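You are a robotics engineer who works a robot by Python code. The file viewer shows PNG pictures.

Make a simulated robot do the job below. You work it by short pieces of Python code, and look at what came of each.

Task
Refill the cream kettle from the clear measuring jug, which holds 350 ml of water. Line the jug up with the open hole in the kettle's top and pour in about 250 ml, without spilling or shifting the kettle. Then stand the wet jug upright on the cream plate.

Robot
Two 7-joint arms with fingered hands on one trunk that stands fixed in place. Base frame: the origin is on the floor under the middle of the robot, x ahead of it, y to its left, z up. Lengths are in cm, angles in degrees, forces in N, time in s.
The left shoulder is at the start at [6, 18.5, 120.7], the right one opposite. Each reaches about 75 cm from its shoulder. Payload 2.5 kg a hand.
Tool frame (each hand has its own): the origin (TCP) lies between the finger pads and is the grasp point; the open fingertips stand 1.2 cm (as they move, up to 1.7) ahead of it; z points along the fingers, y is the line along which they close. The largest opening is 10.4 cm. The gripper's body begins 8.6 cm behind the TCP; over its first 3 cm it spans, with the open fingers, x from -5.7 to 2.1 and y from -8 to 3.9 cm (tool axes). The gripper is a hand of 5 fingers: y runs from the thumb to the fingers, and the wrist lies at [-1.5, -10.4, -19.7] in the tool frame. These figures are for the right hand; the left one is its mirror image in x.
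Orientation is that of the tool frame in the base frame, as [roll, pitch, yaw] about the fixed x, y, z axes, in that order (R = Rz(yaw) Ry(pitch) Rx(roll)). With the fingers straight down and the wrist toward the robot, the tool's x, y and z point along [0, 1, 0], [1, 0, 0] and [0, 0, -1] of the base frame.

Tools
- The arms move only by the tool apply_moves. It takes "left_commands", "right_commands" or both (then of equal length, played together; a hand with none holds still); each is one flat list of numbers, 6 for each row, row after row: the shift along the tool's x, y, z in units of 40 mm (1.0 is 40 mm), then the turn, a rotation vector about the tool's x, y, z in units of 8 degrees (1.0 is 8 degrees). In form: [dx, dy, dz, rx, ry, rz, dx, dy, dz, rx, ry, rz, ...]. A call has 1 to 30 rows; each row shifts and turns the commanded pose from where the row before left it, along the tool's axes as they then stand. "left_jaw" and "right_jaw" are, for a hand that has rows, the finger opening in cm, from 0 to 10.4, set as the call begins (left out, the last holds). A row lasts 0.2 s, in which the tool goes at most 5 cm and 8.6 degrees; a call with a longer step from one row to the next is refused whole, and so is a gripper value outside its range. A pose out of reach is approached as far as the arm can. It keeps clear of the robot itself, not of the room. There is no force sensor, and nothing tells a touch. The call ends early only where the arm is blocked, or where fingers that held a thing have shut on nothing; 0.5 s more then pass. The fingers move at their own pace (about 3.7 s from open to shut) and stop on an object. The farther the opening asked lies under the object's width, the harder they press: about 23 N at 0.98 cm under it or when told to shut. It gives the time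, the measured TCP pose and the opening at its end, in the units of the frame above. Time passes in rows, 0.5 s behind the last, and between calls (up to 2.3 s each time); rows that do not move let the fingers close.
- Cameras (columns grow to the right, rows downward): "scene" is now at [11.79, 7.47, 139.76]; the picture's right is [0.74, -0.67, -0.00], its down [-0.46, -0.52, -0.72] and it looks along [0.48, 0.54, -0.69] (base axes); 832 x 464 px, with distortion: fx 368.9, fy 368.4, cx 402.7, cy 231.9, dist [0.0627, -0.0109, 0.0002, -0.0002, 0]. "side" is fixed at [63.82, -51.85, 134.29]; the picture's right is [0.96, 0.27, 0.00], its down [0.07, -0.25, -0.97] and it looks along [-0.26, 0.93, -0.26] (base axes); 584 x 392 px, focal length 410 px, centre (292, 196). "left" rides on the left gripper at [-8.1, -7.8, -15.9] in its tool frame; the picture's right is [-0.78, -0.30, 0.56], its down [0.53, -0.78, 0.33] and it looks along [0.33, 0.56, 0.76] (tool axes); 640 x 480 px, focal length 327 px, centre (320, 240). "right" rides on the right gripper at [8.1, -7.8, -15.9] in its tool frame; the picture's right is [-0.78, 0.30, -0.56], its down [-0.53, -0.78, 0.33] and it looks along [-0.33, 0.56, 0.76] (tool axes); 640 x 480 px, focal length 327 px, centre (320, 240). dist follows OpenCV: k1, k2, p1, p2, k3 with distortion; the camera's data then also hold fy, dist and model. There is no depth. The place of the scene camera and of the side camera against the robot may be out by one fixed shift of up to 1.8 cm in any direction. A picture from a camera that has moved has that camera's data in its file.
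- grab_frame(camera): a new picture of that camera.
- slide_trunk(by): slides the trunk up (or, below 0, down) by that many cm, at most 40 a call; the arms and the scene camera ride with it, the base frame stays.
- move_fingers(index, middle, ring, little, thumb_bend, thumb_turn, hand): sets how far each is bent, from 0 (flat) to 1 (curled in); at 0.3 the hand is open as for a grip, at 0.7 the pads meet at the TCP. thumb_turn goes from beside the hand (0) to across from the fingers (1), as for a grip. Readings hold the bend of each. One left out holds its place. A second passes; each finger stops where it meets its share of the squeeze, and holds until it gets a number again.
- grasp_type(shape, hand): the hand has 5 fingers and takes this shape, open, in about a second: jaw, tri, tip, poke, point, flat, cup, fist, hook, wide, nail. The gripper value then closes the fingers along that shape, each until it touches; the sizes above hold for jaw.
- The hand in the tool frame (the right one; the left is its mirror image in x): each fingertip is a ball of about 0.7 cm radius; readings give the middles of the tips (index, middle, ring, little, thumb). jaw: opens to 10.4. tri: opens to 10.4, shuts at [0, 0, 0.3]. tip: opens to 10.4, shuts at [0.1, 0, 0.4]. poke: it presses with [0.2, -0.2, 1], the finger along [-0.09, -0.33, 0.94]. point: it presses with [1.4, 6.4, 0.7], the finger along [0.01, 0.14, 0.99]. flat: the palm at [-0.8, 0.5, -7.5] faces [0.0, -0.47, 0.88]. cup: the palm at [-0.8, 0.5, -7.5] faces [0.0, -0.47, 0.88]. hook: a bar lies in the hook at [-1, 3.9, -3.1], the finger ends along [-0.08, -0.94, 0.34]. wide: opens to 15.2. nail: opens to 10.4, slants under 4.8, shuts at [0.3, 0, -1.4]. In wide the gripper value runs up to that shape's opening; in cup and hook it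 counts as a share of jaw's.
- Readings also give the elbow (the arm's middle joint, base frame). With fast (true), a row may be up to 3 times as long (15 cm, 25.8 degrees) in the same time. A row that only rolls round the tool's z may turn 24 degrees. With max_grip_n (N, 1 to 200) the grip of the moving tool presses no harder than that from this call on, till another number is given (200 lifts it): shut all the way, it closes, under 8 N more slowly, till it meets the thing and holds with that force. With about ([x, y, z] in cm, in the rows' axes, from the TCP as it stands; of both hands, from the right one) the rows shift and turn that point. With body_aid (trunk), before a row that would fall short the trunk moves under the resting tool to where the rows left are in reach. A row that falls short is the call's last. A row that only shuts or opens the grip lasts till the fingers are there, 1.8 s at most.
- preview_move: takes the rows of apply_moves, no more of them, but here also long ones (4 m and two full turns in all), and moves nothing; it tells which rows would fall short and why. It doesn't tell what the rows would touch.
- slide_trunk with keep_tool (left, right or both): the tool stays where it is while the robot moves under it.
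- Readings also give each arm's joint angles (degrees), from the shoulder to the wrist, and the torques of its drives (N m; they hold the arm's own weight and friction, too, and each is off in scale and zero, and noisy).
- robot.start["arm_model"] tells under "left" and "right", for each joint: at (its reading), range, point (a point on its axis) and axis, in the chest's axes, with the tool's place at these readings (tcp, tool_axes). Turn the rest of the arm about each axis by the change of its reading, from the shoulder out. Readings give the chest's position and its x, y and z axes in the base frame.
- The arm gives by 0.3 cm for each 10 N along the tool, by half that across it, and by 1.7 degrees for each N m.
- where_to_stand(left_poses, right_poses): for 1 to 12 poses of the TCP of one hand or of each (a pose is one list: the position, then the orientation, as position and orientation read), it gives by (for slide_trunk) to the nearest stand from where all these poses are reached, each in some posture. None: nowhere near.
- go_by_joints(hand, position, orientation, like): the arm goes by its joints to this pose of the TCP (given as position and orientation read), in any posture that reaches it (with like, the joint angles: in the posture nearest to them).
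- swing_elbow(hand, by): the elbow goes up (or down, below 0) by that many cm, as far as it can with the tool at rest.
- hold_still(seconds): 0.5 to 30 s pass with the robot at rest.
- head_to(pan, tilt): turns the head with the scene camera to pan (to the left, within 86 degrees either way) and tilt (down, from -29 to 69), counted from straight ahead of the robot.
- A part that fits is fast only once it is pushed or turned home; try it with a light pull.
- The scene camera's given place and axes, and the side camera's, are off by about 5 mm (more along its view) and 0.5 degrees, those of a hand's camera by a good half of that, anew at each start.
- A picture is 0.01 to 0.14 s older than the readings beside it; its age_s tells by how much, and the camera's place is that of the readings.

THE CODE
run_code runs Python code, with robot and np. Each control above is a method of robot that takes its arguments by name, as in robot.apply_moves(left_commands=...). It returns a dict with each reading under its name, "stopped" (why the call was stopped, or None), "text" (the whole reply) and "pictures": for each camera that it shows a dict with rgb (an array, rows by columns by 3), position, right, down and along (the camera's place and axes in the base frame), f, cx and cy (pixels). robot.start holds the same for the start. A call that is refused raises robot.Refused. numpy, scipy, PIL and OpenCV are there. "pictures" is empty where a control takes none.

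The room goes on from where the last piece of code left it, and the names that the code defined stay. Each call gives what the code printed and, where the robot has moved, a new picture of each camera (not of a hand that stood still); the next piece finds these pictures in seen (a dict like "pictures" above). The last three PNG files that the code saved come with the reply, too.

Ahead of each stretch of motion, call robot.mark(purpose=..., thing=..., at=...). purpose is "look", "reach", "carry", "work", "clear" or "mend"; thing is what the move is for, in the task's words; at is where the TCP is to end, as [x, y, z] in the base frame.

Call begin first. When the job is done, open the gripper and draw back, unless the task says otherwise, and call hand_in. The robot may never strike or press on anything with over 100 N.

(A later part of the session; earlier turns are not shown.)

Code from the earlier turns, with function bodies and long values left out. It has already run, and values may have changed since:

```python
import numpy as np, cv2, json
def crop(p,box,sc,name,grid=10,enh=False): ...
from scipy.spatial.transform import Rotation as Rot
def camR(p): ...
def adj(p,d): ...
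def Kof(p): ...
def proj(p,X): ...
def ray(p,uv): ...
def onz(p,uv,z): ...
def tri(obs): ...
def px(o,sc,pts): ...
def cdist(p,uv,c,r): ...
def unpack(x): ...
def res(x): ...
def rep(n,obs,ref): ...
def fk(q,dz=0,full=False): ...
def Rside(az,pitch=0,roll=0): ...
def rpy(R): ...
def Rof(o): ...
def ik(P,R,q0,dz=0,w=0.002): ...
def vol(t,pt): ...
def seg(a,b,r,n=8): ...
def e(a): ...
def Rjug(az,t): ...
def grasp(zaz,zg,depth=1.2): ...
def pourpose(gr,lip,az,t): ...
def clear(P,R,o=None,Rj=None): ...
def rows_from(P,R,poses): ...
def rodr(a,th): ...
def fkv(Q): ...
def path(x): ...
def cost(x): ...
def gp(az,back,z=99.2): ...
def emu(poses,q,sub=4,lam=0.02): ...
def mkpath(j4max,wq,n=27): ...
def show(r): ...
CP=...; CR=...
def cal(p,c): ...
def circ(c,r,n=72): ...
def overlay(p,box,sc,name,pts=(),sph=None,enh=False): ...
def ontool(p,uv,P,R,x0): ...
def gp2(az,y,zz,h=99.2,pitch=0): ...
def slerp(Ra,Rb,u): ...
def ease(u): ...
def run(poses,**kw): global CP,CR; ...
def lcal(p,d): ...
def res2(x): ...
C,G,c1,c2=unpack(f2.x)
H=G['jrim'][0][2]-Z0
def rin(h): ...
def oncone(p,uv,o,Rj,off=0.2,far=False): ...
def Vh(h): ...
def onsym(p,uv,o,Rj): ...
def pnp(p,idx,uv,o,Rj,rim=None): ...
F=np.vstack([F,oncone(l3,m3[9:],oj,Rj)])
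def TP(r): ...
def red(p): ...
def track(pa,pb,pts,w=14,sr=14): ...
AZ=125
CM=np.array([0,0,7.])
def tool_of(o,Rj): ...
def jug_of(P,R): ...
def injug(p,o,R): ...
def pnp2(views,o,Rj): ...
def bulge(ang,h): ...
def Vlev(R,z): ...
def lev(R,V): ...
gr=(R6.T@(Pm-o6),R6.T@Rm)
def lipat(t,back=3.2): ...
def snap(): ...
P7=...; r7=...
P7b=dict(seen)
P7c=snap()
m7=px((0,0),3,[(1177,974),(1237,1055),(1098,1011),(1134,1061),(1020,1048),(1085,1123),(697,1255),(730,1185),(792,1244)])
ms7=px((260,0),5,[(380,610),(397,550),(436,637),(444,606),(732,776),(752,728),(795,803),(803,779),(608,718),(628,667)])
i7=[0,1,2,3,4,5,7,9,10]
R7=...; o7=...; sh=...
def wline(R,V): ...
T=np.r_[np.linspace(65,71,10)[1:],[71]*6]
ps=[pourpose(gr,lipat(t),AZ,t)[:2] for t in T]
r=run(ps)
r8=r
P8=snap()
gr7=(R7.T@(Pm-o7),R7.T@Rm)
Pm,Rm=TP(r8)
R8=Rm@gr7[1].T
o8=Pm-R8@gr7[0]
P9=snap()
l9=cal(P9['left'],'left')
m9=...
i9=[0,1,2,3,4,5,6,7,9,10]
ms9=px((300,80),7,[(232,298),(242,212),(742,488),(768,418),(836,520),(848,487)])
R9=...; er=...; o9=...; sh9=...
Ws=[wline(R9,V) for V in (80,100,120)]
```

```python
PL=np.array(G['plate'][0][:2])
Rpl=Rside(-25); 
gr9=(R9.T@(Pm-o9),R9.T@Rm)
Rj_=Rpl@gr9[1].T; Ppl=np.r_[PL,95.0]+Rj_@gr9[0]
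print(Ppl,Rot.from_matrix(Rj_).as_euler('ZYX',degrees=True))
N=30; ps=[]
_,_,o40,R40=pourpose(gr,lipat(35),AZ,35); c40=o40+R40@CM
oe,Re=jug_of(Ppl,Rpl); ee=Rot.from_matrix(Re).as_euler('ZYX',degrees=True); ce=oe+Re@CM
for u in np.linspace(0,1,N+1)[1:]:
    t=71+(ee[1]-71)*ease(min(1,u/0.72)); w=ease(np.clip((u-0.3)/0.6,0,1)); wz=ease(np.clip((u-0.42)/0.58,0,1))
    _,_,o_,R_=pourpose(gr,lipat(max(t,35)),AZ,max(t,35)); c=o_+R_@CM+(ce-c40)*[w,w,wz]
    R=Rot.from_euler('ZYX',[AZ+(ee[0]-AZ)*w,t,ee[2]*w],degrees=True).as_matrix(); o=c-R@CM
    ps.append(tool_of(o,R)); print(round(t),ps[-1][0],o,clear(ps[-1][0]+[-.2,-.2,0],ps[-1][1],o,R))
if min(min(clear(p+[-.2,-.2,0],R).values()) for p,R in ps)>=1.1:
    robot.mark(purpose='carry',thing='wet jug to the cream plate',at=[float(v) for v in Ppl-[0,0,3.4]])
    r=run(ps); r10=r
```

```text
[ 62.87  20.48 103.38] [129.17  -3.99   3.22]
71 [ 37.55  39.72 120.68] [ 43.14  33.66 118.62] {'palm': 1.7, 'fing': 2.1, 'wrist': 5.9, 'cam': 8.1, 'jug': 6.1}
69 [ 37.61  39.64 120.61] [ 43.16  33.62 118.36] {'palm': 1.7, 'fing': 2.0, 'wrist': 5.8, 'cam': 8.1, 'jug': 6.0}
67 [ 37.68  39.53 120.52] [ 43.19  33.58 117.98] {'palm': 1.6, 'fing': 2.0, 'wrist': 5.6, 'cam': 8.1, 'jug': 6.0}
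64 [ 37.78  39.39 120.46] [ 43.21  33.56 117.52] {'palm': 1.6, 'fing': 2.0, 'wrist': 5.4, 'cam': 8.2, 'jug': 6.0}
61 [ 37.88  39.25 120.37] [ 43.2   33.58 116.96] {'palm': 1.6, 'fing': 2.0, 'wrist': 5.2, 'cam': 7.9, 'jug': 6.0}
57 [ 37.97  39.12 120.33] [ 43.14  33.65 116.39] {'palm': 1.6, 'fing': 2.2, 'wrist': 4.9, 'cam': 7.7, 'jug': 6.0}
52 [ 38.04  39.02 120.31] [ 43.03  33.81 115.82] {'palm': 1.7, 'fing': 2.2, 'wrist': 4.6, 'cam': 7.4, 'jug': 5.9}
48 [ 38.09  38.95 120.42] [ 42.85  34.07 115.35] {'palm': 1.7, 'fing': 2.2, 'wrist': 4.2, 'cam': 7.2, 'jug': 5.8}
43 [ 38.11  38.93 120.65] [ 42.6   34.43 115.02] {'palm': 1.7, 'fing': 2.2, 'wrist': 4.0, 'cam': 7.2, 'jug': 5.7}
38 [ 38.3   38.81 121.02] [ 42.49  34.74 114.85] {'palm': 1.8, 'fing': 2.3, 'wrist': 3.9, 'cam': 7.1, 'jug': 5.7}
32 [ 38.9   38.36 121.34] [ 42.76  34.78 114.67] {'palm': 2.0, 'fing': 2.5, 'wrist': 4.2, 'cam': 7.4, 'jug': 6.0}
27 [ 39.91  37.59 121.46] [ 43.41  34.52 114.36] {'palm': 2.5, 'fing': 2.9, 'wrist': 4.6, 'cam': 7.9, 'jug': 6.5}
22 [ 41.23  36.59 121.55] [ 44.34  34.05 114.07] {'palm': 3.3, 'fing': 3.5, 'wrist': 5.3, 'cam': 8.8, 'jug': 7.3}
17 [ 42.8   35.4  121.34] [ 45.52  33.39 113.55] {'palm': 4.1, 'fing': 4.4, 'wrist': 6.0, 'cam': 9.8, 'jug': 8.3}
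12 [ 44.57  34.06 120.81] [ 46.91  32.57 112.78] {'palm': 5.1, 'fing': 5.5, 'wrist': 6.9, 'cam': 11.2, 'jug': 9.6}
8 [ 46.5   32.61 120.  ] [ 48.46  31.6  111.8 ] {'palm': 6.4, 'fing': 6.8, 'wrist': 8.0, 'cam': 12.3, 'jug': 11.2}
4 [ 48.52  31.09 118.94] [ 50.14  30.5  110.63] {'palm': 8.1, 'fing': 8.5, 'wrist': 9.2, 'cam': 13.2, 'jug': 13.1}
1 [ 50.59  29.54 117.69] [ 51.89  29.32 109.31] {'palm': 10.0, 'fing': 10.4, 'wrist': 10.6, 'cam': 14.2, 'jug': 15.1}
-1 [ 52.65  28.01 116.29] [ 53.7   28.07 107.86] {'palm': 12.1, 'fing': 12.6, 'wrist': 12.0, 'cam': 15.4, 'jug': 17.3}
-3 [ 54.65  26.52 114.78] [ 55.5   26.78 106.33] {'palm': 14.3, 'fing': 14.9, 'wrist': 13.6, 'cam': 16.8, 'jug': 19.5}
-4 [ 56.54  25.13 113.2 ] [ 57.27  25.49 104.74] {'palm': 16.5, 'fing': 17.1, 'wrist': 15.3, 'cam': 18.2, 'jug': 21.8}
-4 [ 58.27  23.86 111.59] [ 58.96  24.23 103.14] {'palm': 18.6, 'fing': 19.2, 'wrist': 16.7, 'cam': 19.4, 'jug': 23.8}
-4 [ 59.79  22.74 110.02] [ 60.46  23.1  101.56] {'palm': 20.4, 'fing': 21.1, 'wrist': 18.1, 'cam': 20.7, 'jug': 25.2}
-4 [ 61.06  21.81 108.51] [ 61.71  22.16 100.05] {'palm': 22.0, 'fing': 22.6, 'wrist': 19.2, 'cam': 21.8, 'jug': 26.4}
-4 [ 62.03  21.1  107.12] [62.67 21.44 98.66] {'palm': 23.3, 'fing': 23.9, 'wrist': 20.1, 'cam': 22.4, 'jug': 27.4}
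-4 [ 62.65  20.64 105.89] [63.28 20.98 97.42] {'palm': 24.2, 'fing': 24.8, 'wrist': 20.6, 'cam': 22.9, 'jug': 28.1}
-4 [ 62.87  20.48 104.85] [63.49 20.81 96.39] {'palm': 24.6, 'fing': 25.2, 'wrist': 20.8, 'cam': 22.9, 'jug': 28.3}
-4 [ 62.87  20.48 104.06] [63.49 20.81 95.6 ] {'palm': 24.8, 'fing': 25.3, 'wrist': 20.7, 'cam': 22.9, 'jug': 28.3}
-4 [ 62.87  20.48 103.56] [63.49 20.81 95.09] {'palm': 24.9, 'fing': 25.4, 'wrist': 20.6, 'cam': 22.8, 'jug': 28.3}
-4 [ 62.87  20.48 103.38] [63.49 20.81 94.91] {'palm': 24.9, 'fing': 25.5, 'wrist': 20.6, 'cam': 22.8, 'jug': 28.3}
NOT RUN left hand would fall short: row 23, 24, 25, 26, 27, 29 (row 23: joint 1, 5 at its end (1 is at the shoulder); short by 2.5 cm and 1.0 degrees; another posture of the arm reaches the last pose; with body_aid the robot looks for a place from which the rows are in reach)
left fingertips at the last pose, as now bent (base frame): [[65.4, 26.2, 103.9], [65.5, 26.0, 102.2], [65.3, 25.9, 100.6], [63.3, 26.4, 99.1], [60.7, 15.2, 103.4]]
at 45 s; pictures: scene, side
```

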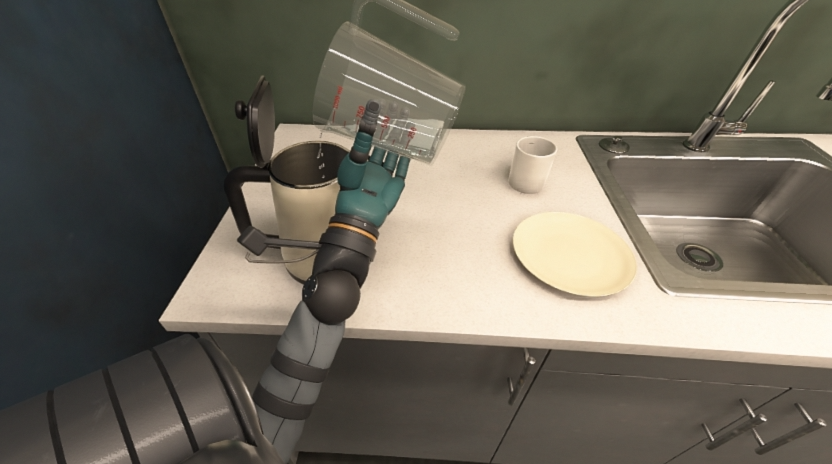

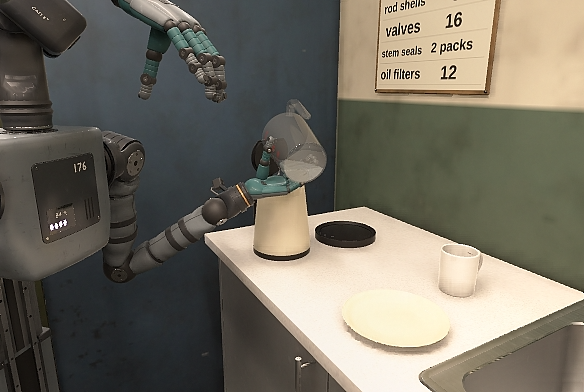

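```python
T=[69.5,66,61.5,56.5,51.5,47,43.5,41,40]
ps=[pourpose(gr,lipat(t),AZ,t)[:2] for t in T]
robot.mark(purpose='work',thing='clear measuring jug, tipped back to end the pour',at=[float(v) for v in ps[-1][0]])
r=run(ps); r10=r
def carry(zaz,N=22,lead=0.8):
    Rpl=Rside(zaz); Ppl=np.r_[PL,95.0]+Rpl@gr9[1].T@gr9[0]
    oa,Ra=jug_of(CP,CR); ea=Rot.from_matrix(Ra).as_euler('ZYX',degrees=True); ca=oa+Ra@CM
    oe,Re=jug_of(Ppl,Rpl); ee=Rot.from_matrix(Re).as_euler('ZYX',degrees=True); ee[0]%=360; ce=oe+Re@CM; ps=[]
    for u in np.linspace(0,1,N+1)[1:]:
        w=ease(min(1,u/0.88)); wz=ease(np.clip((u-0.18)/0.82,0,1)); wy=ease(min(1,u/lead)); wt=ease(min(1,u/0.85))
        R=Rot.from_euler('ZYX',ea+(ee-ea)*[wy,wt,w],degrees=True).as_matrix(); ps.append(tool_of(ca+(ce-ca)*[w,w,wz]-R@CM,R))
    return ps
for zaz in (-10,0,10,20):
    ps=carry(zaz); print(zaz,min(min(clear(p+[-.2,-.2,0],R).values()) for p,R in ps),robot.preview_move(left_commands=rows_from(CP,CR,ps))['text'].split('\n')[0][:160],emu(ps,r['left_joint angles'])[-1].round(0))
```

```text
{'stopped': None, 't': 47.8, 'left_position': [37.79, 38.72, 120.79], 'left_orientation': [-21.2, 45.5, -50.5], 'left_grip_width': 10.32, 'left_shape': 'wide', 'left_bend': [0.27, 0.28, 0.29, 0.31, 0.33, 0.97], 'left_fingertips': [[-0.55, 6.5, -0.04], [1.18, 6.26, 0.16], [2.76, 6.09, -0.01], [4.29, 5.83, -2.02], [0.04, -5.52, 0.34]], 'left_joint angles': [-33.9, 30.1, 38.3, 135.5, 137.9, 13.3, 33.1], 'left_joint torques': [2.01, 5.36, 3.77, 4.49, -0.41, -0.27, 0.03], 'left_elbow': [-5.46, 33.04, 100.97], "left joints allow a turn about the tool's z of": [30.0, -160.0], 'chest position': [0.2, 0.15, 120.77]}
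err [-0.31 -0.22  0.01] [ 0.02 -0.21  0.3 ]
-10 1.8 every row is in reach [ 30.  21. -38.  88. 129.  62. -11.]
0 1.8 every row is in reach [ 33.  13. -38.  80. 122.  72. -10.]
10 1.8 every row is in reach [ 37.   4. -37.  70. 116.  80.  -8.]
20 1.8 every row is in reach [ 43.  -4. -34.  54. 110.  87.  -3.]
at 48 s; pictures: scene, left, side
```

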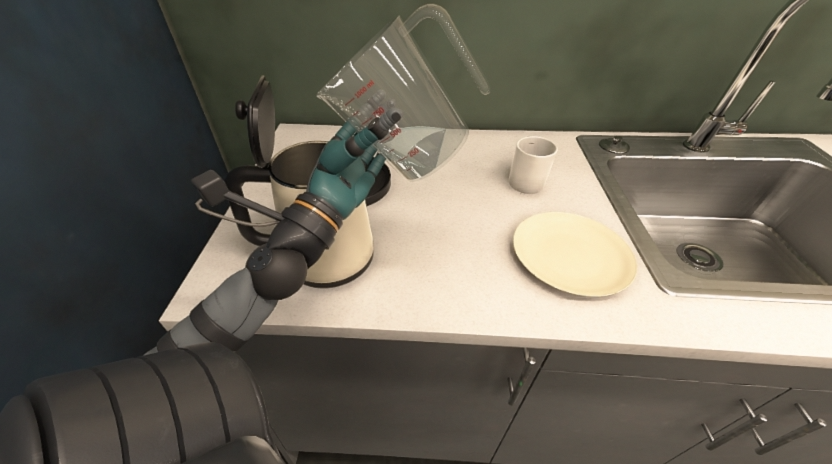

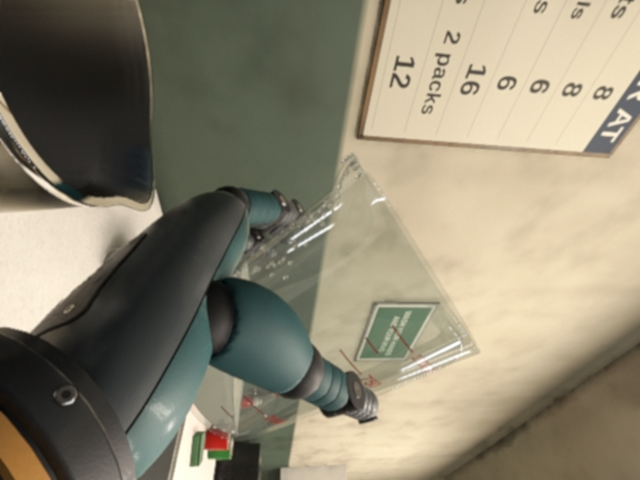

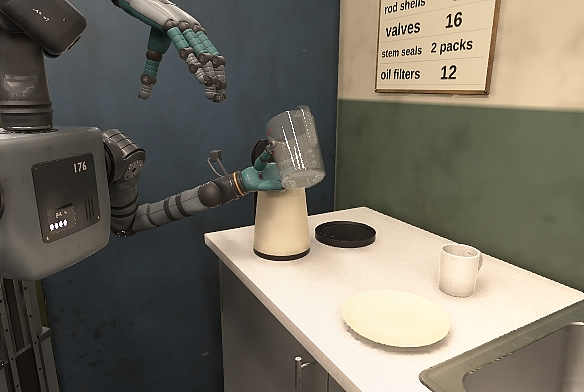

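```python
P10=snap(); Pm,Rm=TP(r10); R10=Rm@gr9[1].T; o10=Pm-R10@gr9[0]
Ws=[wline(R10,V) for V in (75,100,125)]
overlay(cal(P10['left'],'left'),(170,130,400,450),4,'a.png',[o10+w@R10.T for w in Ws]+[o10+F@R10.T])
overlay(cal(P10['scene'],'scene'),(340,80,480,195),9,'b.png',[o10+sh9+w@R10.T for w in Ws]+[o10+sh9+F@R10.T])
```

```text
at 48 s; pictures: a.png, b.png
```

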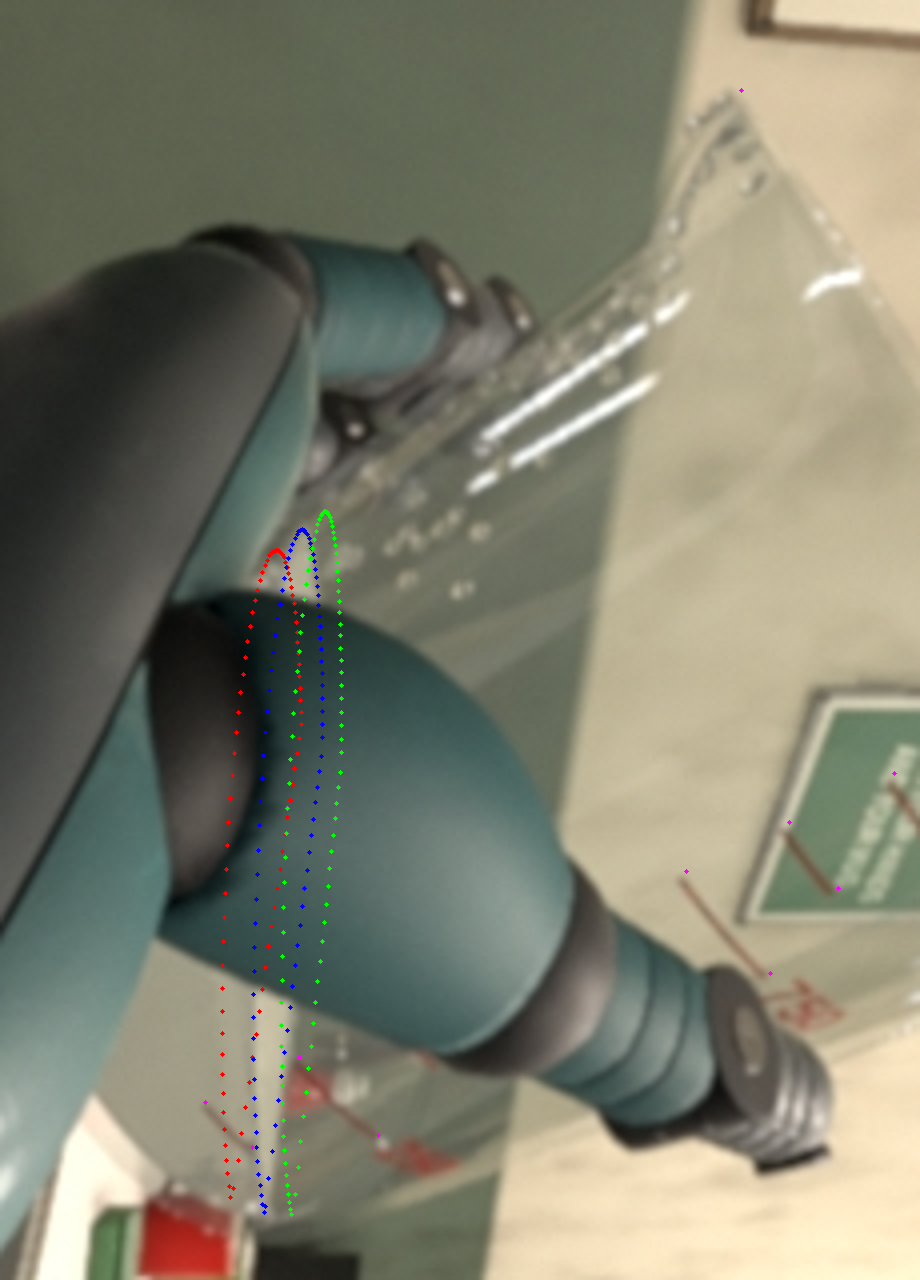

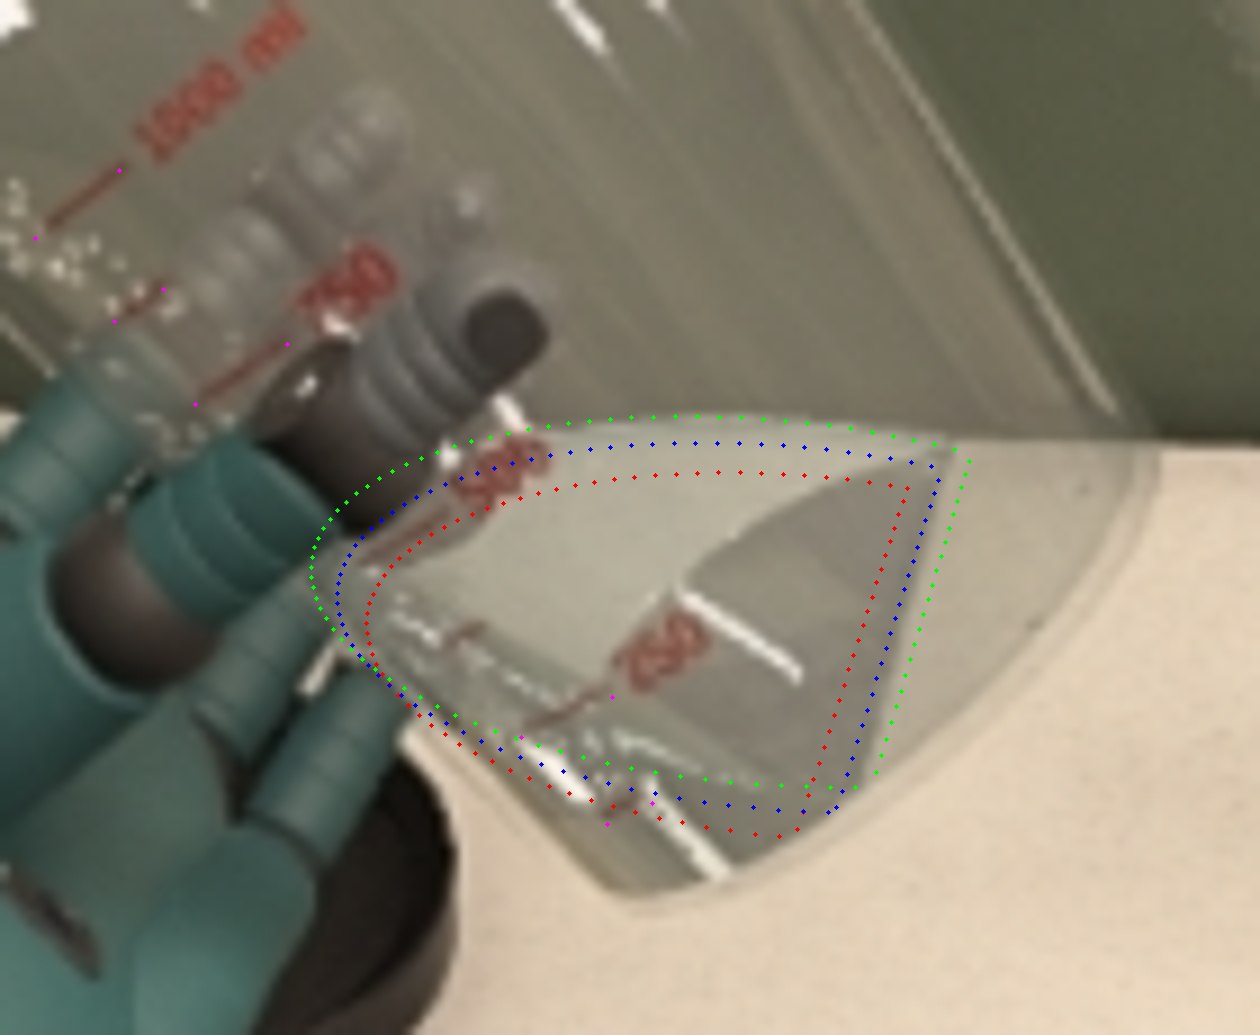

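```python
ps=carry(-3)
robot.mark(purpose='carry',thing='wet jug to the cream plate',at=[float(v) for v in ps[-1][0]-[0,0,3.4]])
r=run(ps); r11=r; P11=snap()
Pm,Rm=TP(r11); R11=Rm@gr9[1].T; o11=Pm-R11@gr9[0]
overlay(cal(P11['left'],'left'),(0,100,520,480),3,'a.png',[circ(*G['plate']),o11+F@R11.T,o11+circ((0,0,0),4.93)@R11.T])
crop(robot.grab_frame(camera='side')['pictures']['side'],(260,200,480,370),6,'b.png')
crop(P11['scene'],(470,140,700,350),5,'c.png')
```

```text
{'stopped': None, 't': 53.0, 'left_position': [62.85, 19.98, 103.43], 'left_orientation': [64.7, 89.8, 61.8], 'left_grip_width': 10.32, 'left_shape': 'wide', 'left_bend': [0.27, 0.28, 0.29, 0.31, 0.33, 0.97], 'left_fingertips': [[-0.55, 6.5, -0.04], [1.18, 6.26, 0.16], [2.76, 6.09, -0.01], [4.29, 5.83, -2.02], [0.04, -5.52, 0.34]], 'left_joint angles': [31.2, 15.5, -38.6, 84.8, 124.4, 70.2, -11.4], 'left_joint torques': [11.0, 1.03, 2.47, 4.67, -1.77, -0.4, 0.04], 'left_elbow': [21.12, 24.5, 98.63], "left joints allow a turn about the tool's z of": [360.0, -70.0], 'chest position': [0.51, 0.1, 120.72]}
err [-0.13 -0.23  0.05] [ 0.18 -0.09  0.1 ]
at 53 s; pictures: scene, left, side, a.png, b.png, c.png
```

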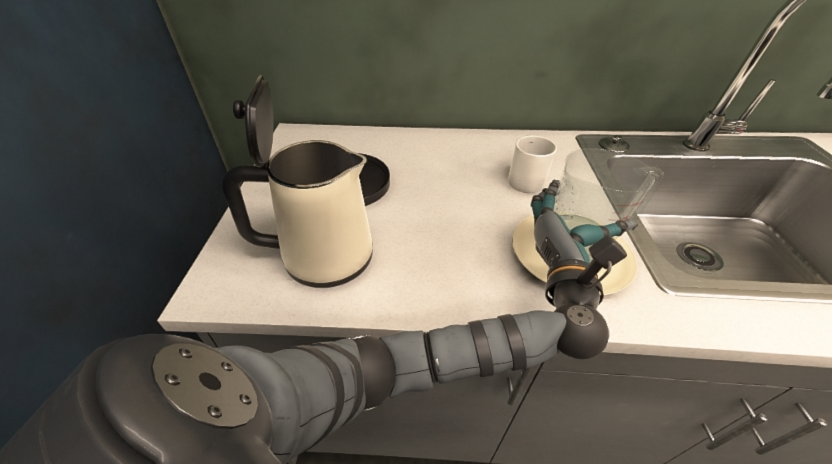

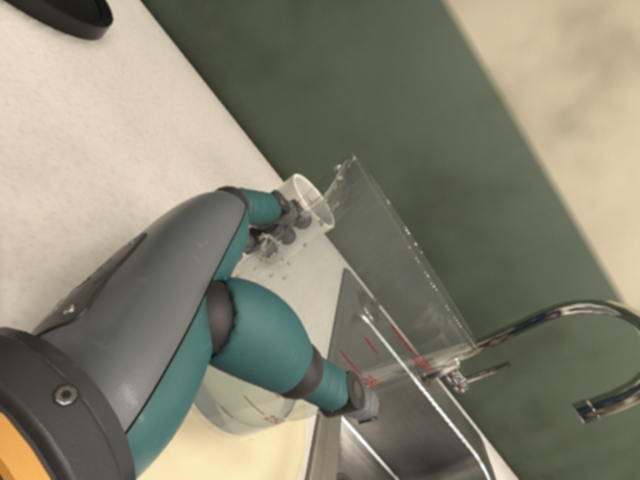

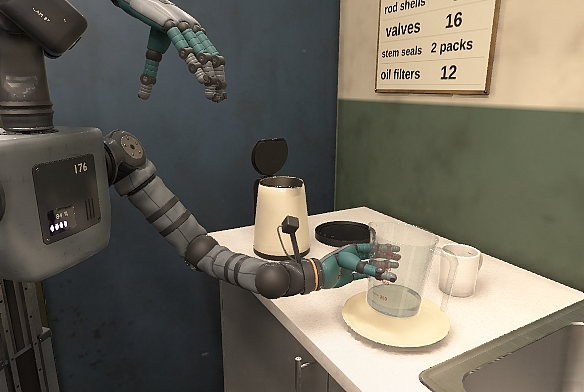

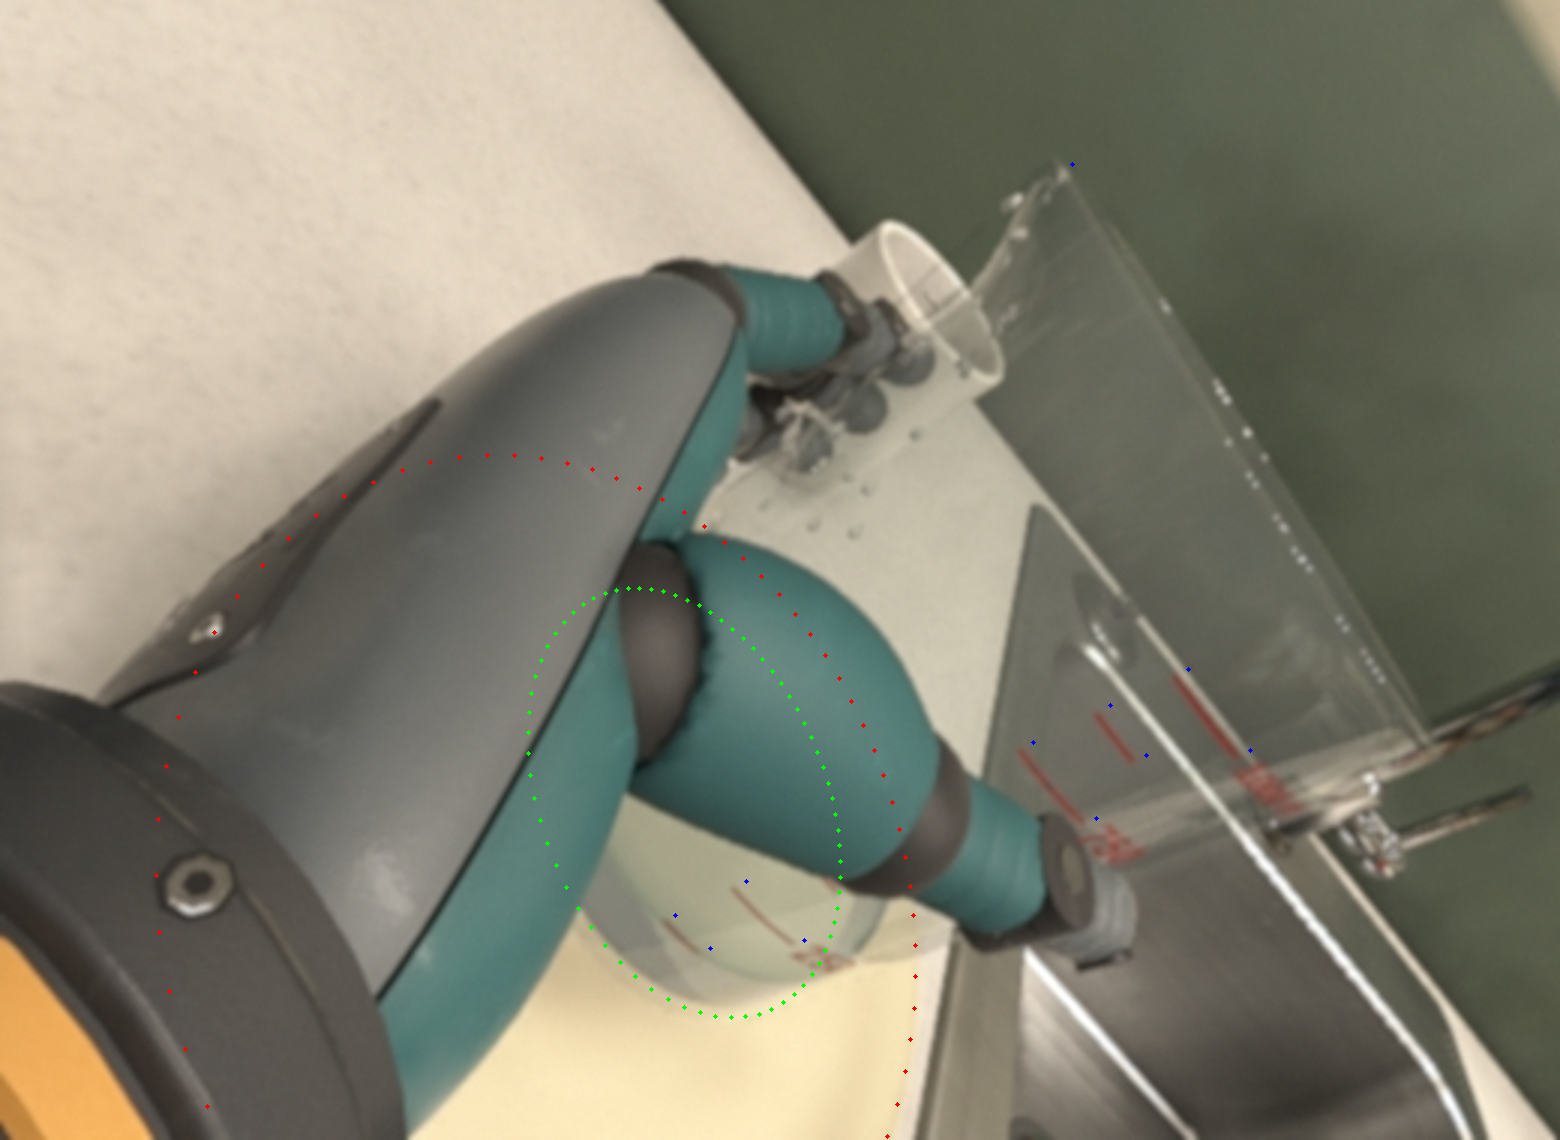

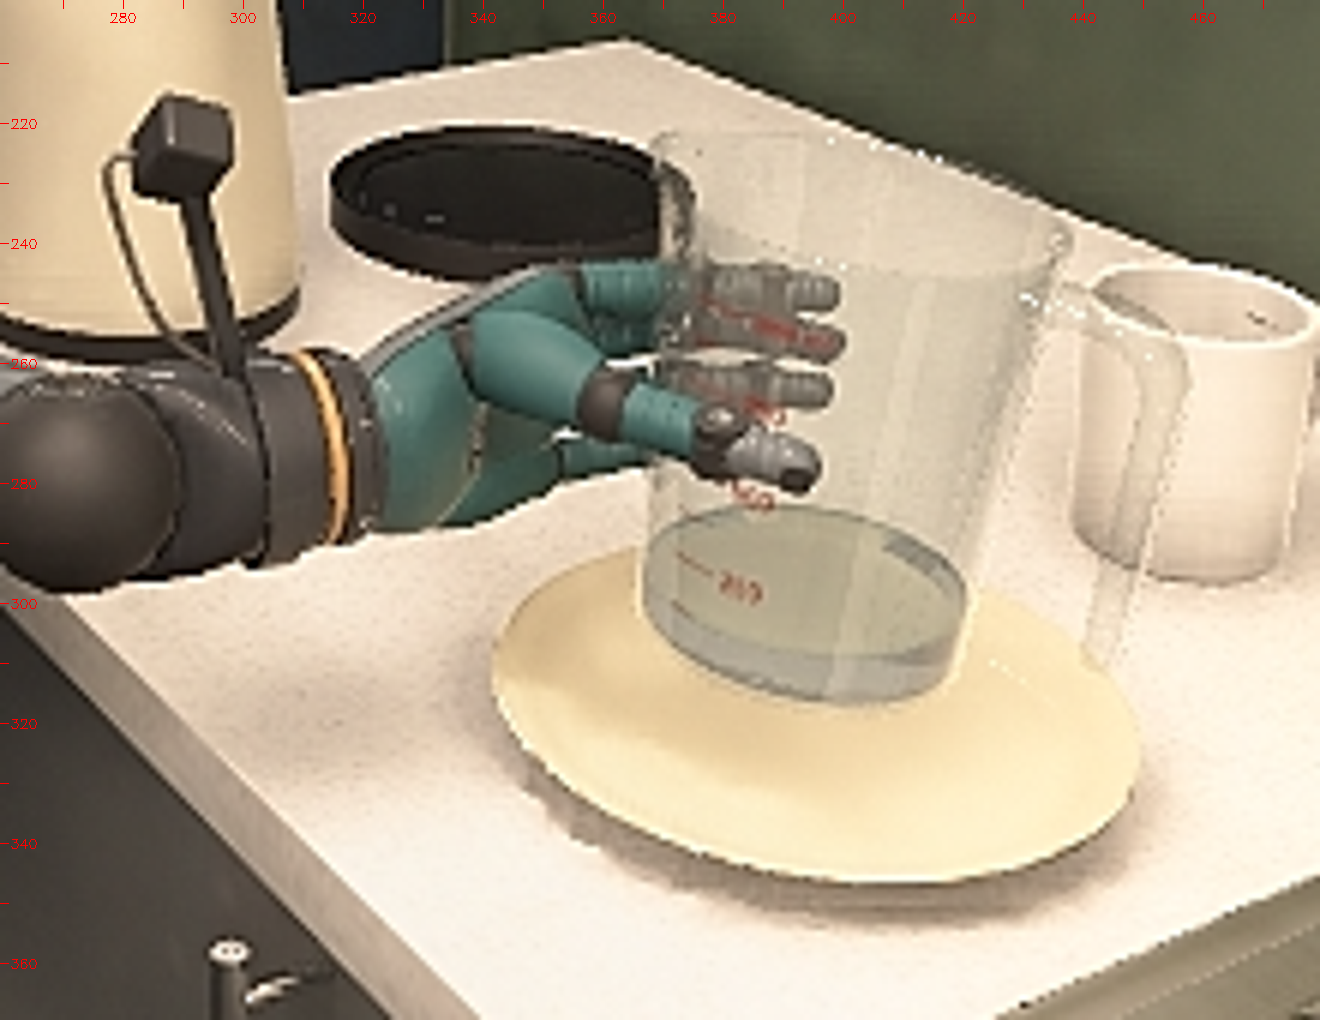

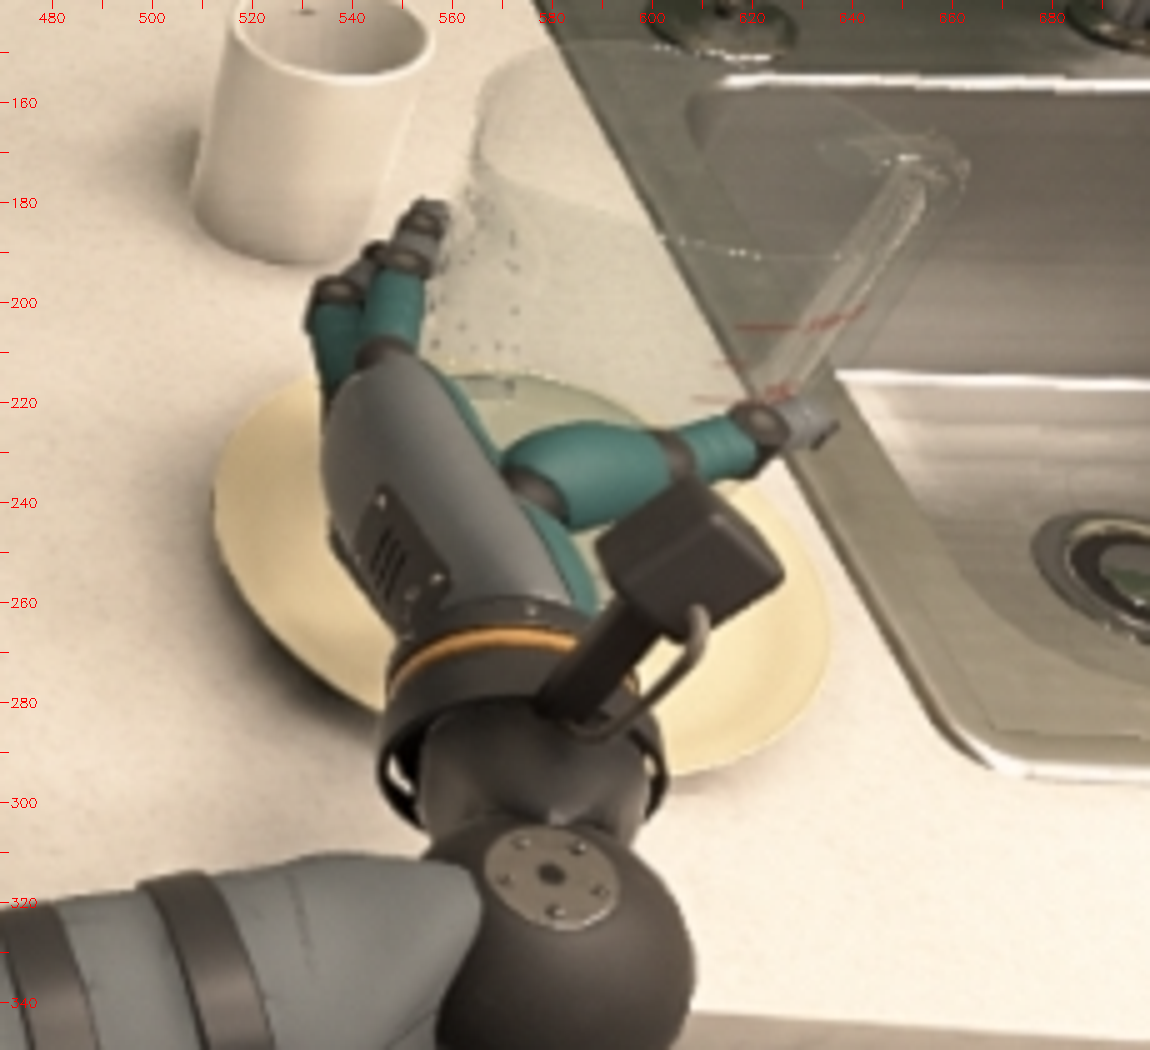

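```python
oa,Ra=CP-(CR@gr9[1].T)@gr9[0],CR@gr9[1].T
rv=np.cross(Ra[:,2],[0,0,1]); print(np.degrees(np.linalg.norm(rv)),oa,o11)
Re=Rot.from_rotvec(rv*0.68).as_matrix()@Ra; oe=np.r_[PL+[0,0.2],91.55]
ps=[]
for u in np.linspace(0,1,10)[1:]:
    w=1-(1-ease(u))**1.4; R=slerp(Ra,Re,min(1,w*1.2)); o=oa+(oe-oa)*w; ps.append((o+R@gr9[0],R@gr9[1]))
robot.mark(purpose='carry',thing='wet jug onto the cream plate',at=[float(v) for v in ps[-1][0]])
r=run(ps); r12=r; P12=snap()
m11=px((0,100),3,[(1175,677),(1237,757),(1096,712),(1133,762),(1020,750),(665,921),(699,955),(732,887),(792,945)])
print(track(P11['left'],P12['left'],m11))
crop(robot.grab_frame(camera='side')['pictures']['side'],(260,200,480,370),6,'b.png')
crop(P12['left'],(0,100,520,480),3,'a.png',grid=20)
```

```text
5.119210619498744 [63.63 20.65 95.  ] [63.51 20.44 95.05]
{'stopped': None, 't': 54.9, 'left_position': [62.26, 20.15, 100.01], 'left_orientation': [14.9, 86.4, 12.1], 'left_grip_width': 10.32, 'left_shape': 'wide', 'left_bend': [0.27, 0.28, 0.29, 0.31, 0.33, 0.97], 'left_fingertips': [[-0.55, 6.5, -0.04], [1.07, 6.26, 0.08], [2.76, 6.09, -0.01], [4.29, 5.83, -2.02], [0.04, -5.52, 0.34]], 'left_joint angles': [29.0, 14.8, -40.7, 77.1, 115.9, 68.0, 1.1], 'left_joint torques': [10.36, -0.34, 1.53, 4.18, -1.21, -0.19, -0.02], 'left_elbow': [20.32, 24.28, 98.45], "left joints allow a turn about the tool's z of": [360.0, -70.0], 'chest position': [0.44, 0.0, 120.7]}
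err [-0.22 -0.17  0.14] [ 0.13 -0.1   0.2 ]
[[-1.35 -0.55  1.01]
 [-0.45  0.35  0.98]
 [-0.45  0.45  1.01]
 [-0.45  0.45  1.01]
 [ 1.45  2.55  1.  ]
 [ 1.65  0.45  1.  ]
 [ 1.65  0.45  1.  ]
 [ 0.35 -0.25  0.96]
 [ 0.65 -0.55  0.98]]
at 55 s; pictures: scene, left, side, b.png, a.png
```

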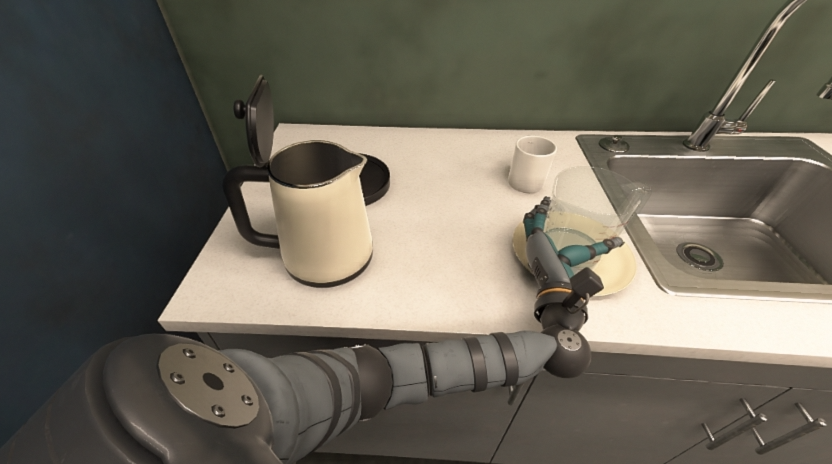

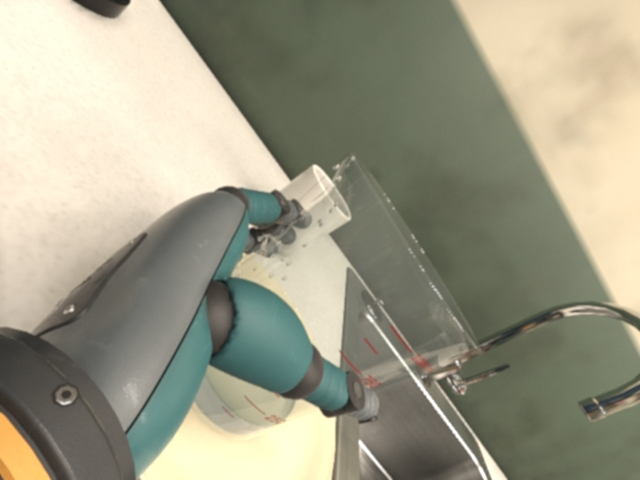

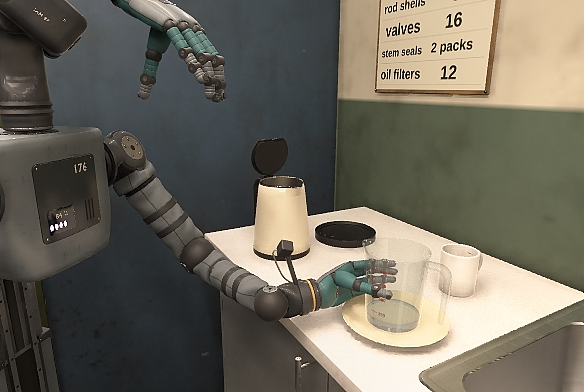

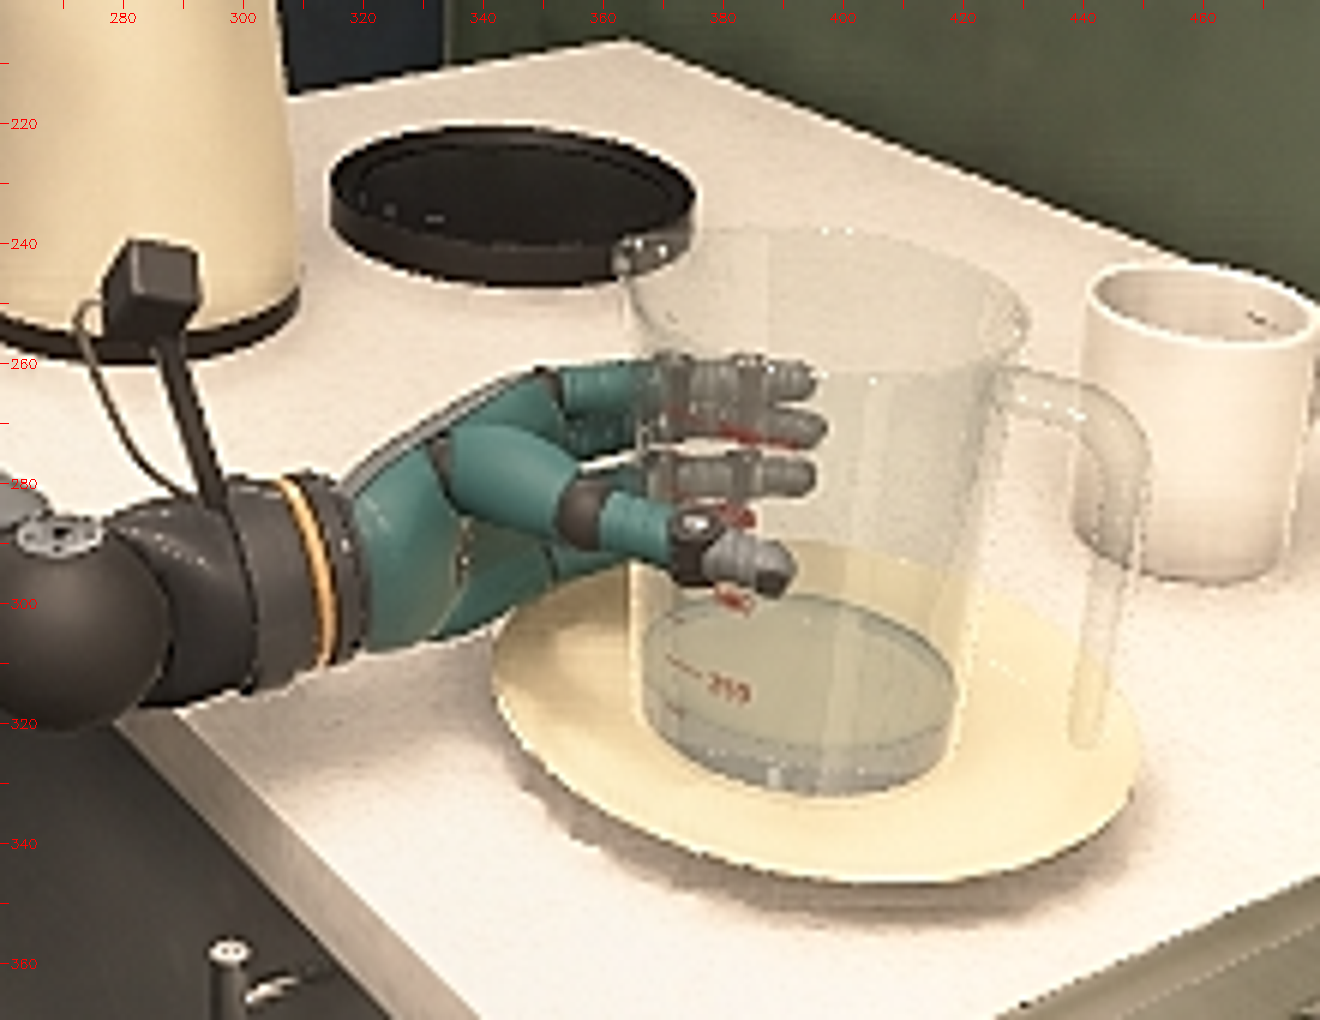

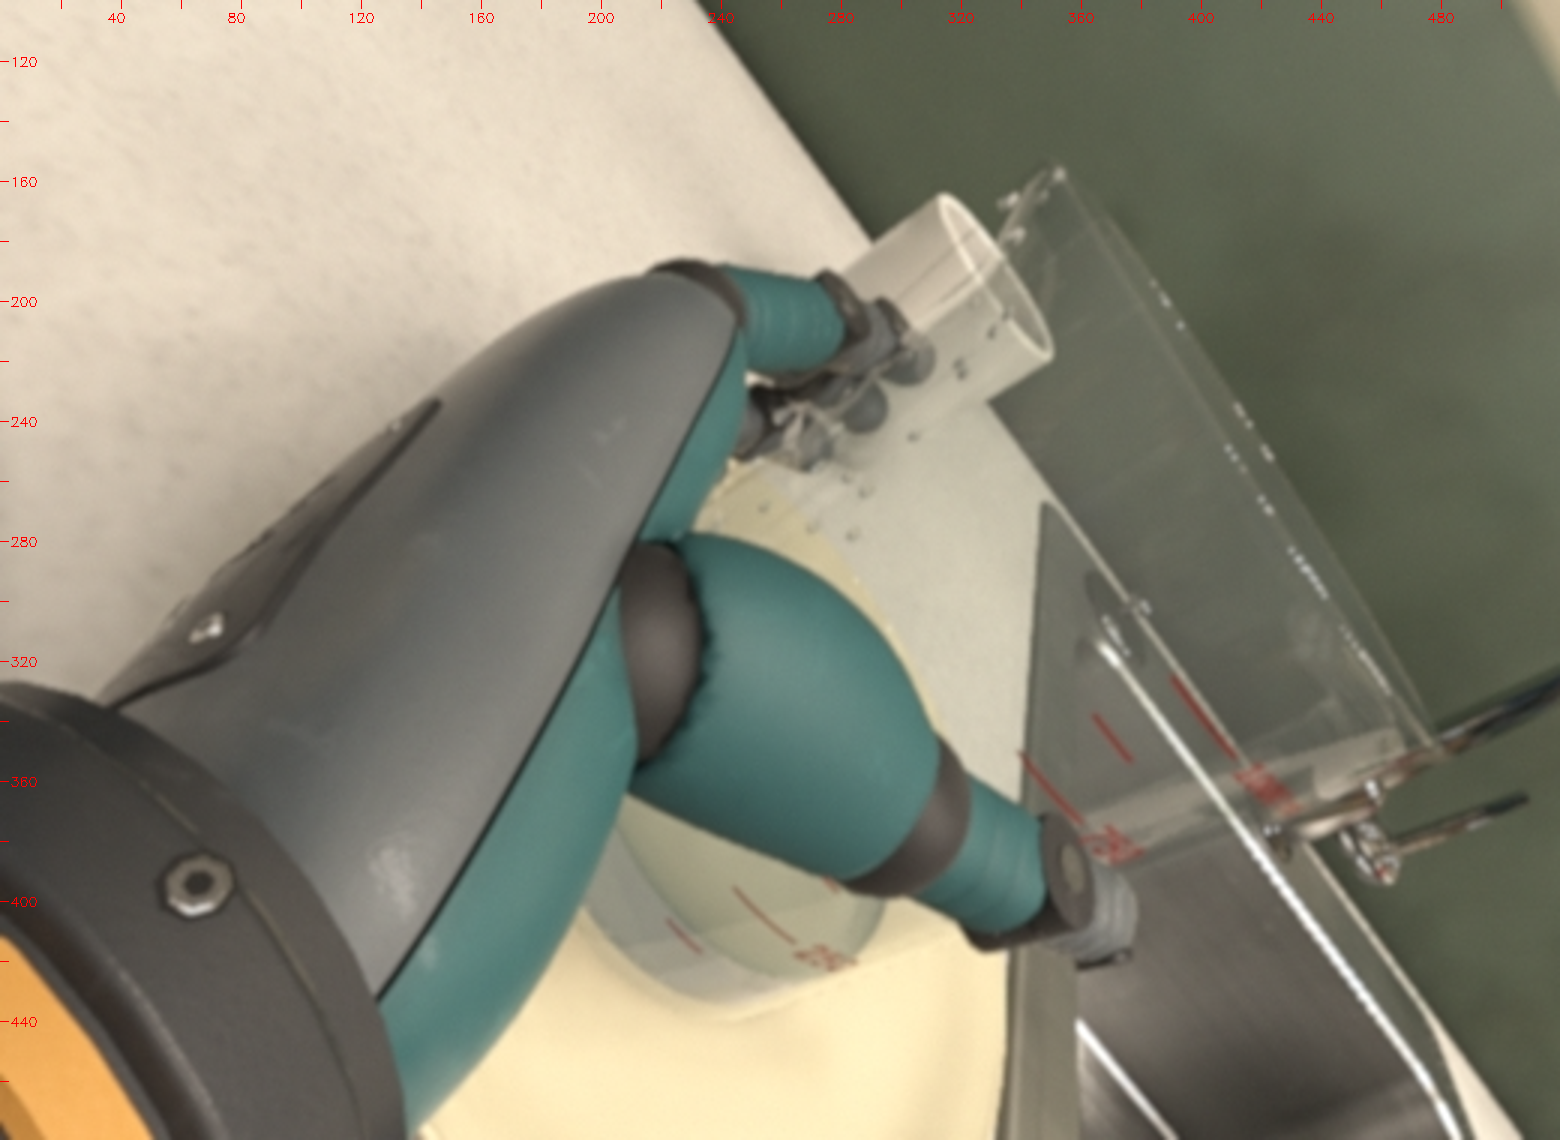

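```python
Pe=CP-13*e(-3)+[0,0,5]
robot.mark(purpose='clear',thing='wet jug on the cream plate',at=[float(v) for v in Pe])
ps=[(CP,CR)]*5+[(CP+(Pe-CP)*[ease(u),ease(u),ease(u)**1.3],CR) for u in np.linspace(0,1,10)[1:]]
r=run(ps,left_jaw=15.2); r13=r; P13=snap(); P13['side']=robot.grab_frame(camera='side')['pictures']['side']
crop(P13['side'],(230,125,490,365),5,'a.png')
crop(P13['scene'],(190,60,680,340),3,'b.png',grid=20)
crop(P13['left'],(200,200,520,480),4,'c.png',enh=True)
```

```text
{'stopped': None, 't': 59.5, 'left_position': [49.25, 20.81, 104.71], 'left_orientation': [14.4, 86.6, 11.4], 'left_grip_width': 15.15, 'left_shape': 'wide', 'left_bend': [0.14, 0.16, 0.13, 0.0, 0.0, 1.0], 'left_fingertips': [[-0.63, 8.41, -1.54], [1.1, 8.32, -1.32], [2.67, 8.28, -1.7], [4.62, 7.76, -3.77], [-0.05, -8.3, -1.57]], 'left_joint angles': [9.9, 26.7, -40.4, 118.3, 116.6, 82.4, -14.5], 'left_joint torques': [6.16, 1.02, 2.03, 3.7, -1.29, -0.36, -0.11], 'left_elbow': [11.84, 29.34, 96.64], "left joints allow a turn about the tool's z of": [190.0, -60.0], 'chest position': [0.34, 0.05, 120.79]}
err [-0.25 -0.19 -0.16] [0.06 0.09 0.  ]
at 59 s; pictures: scene, left, side, a.png, b.png, c.png
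```

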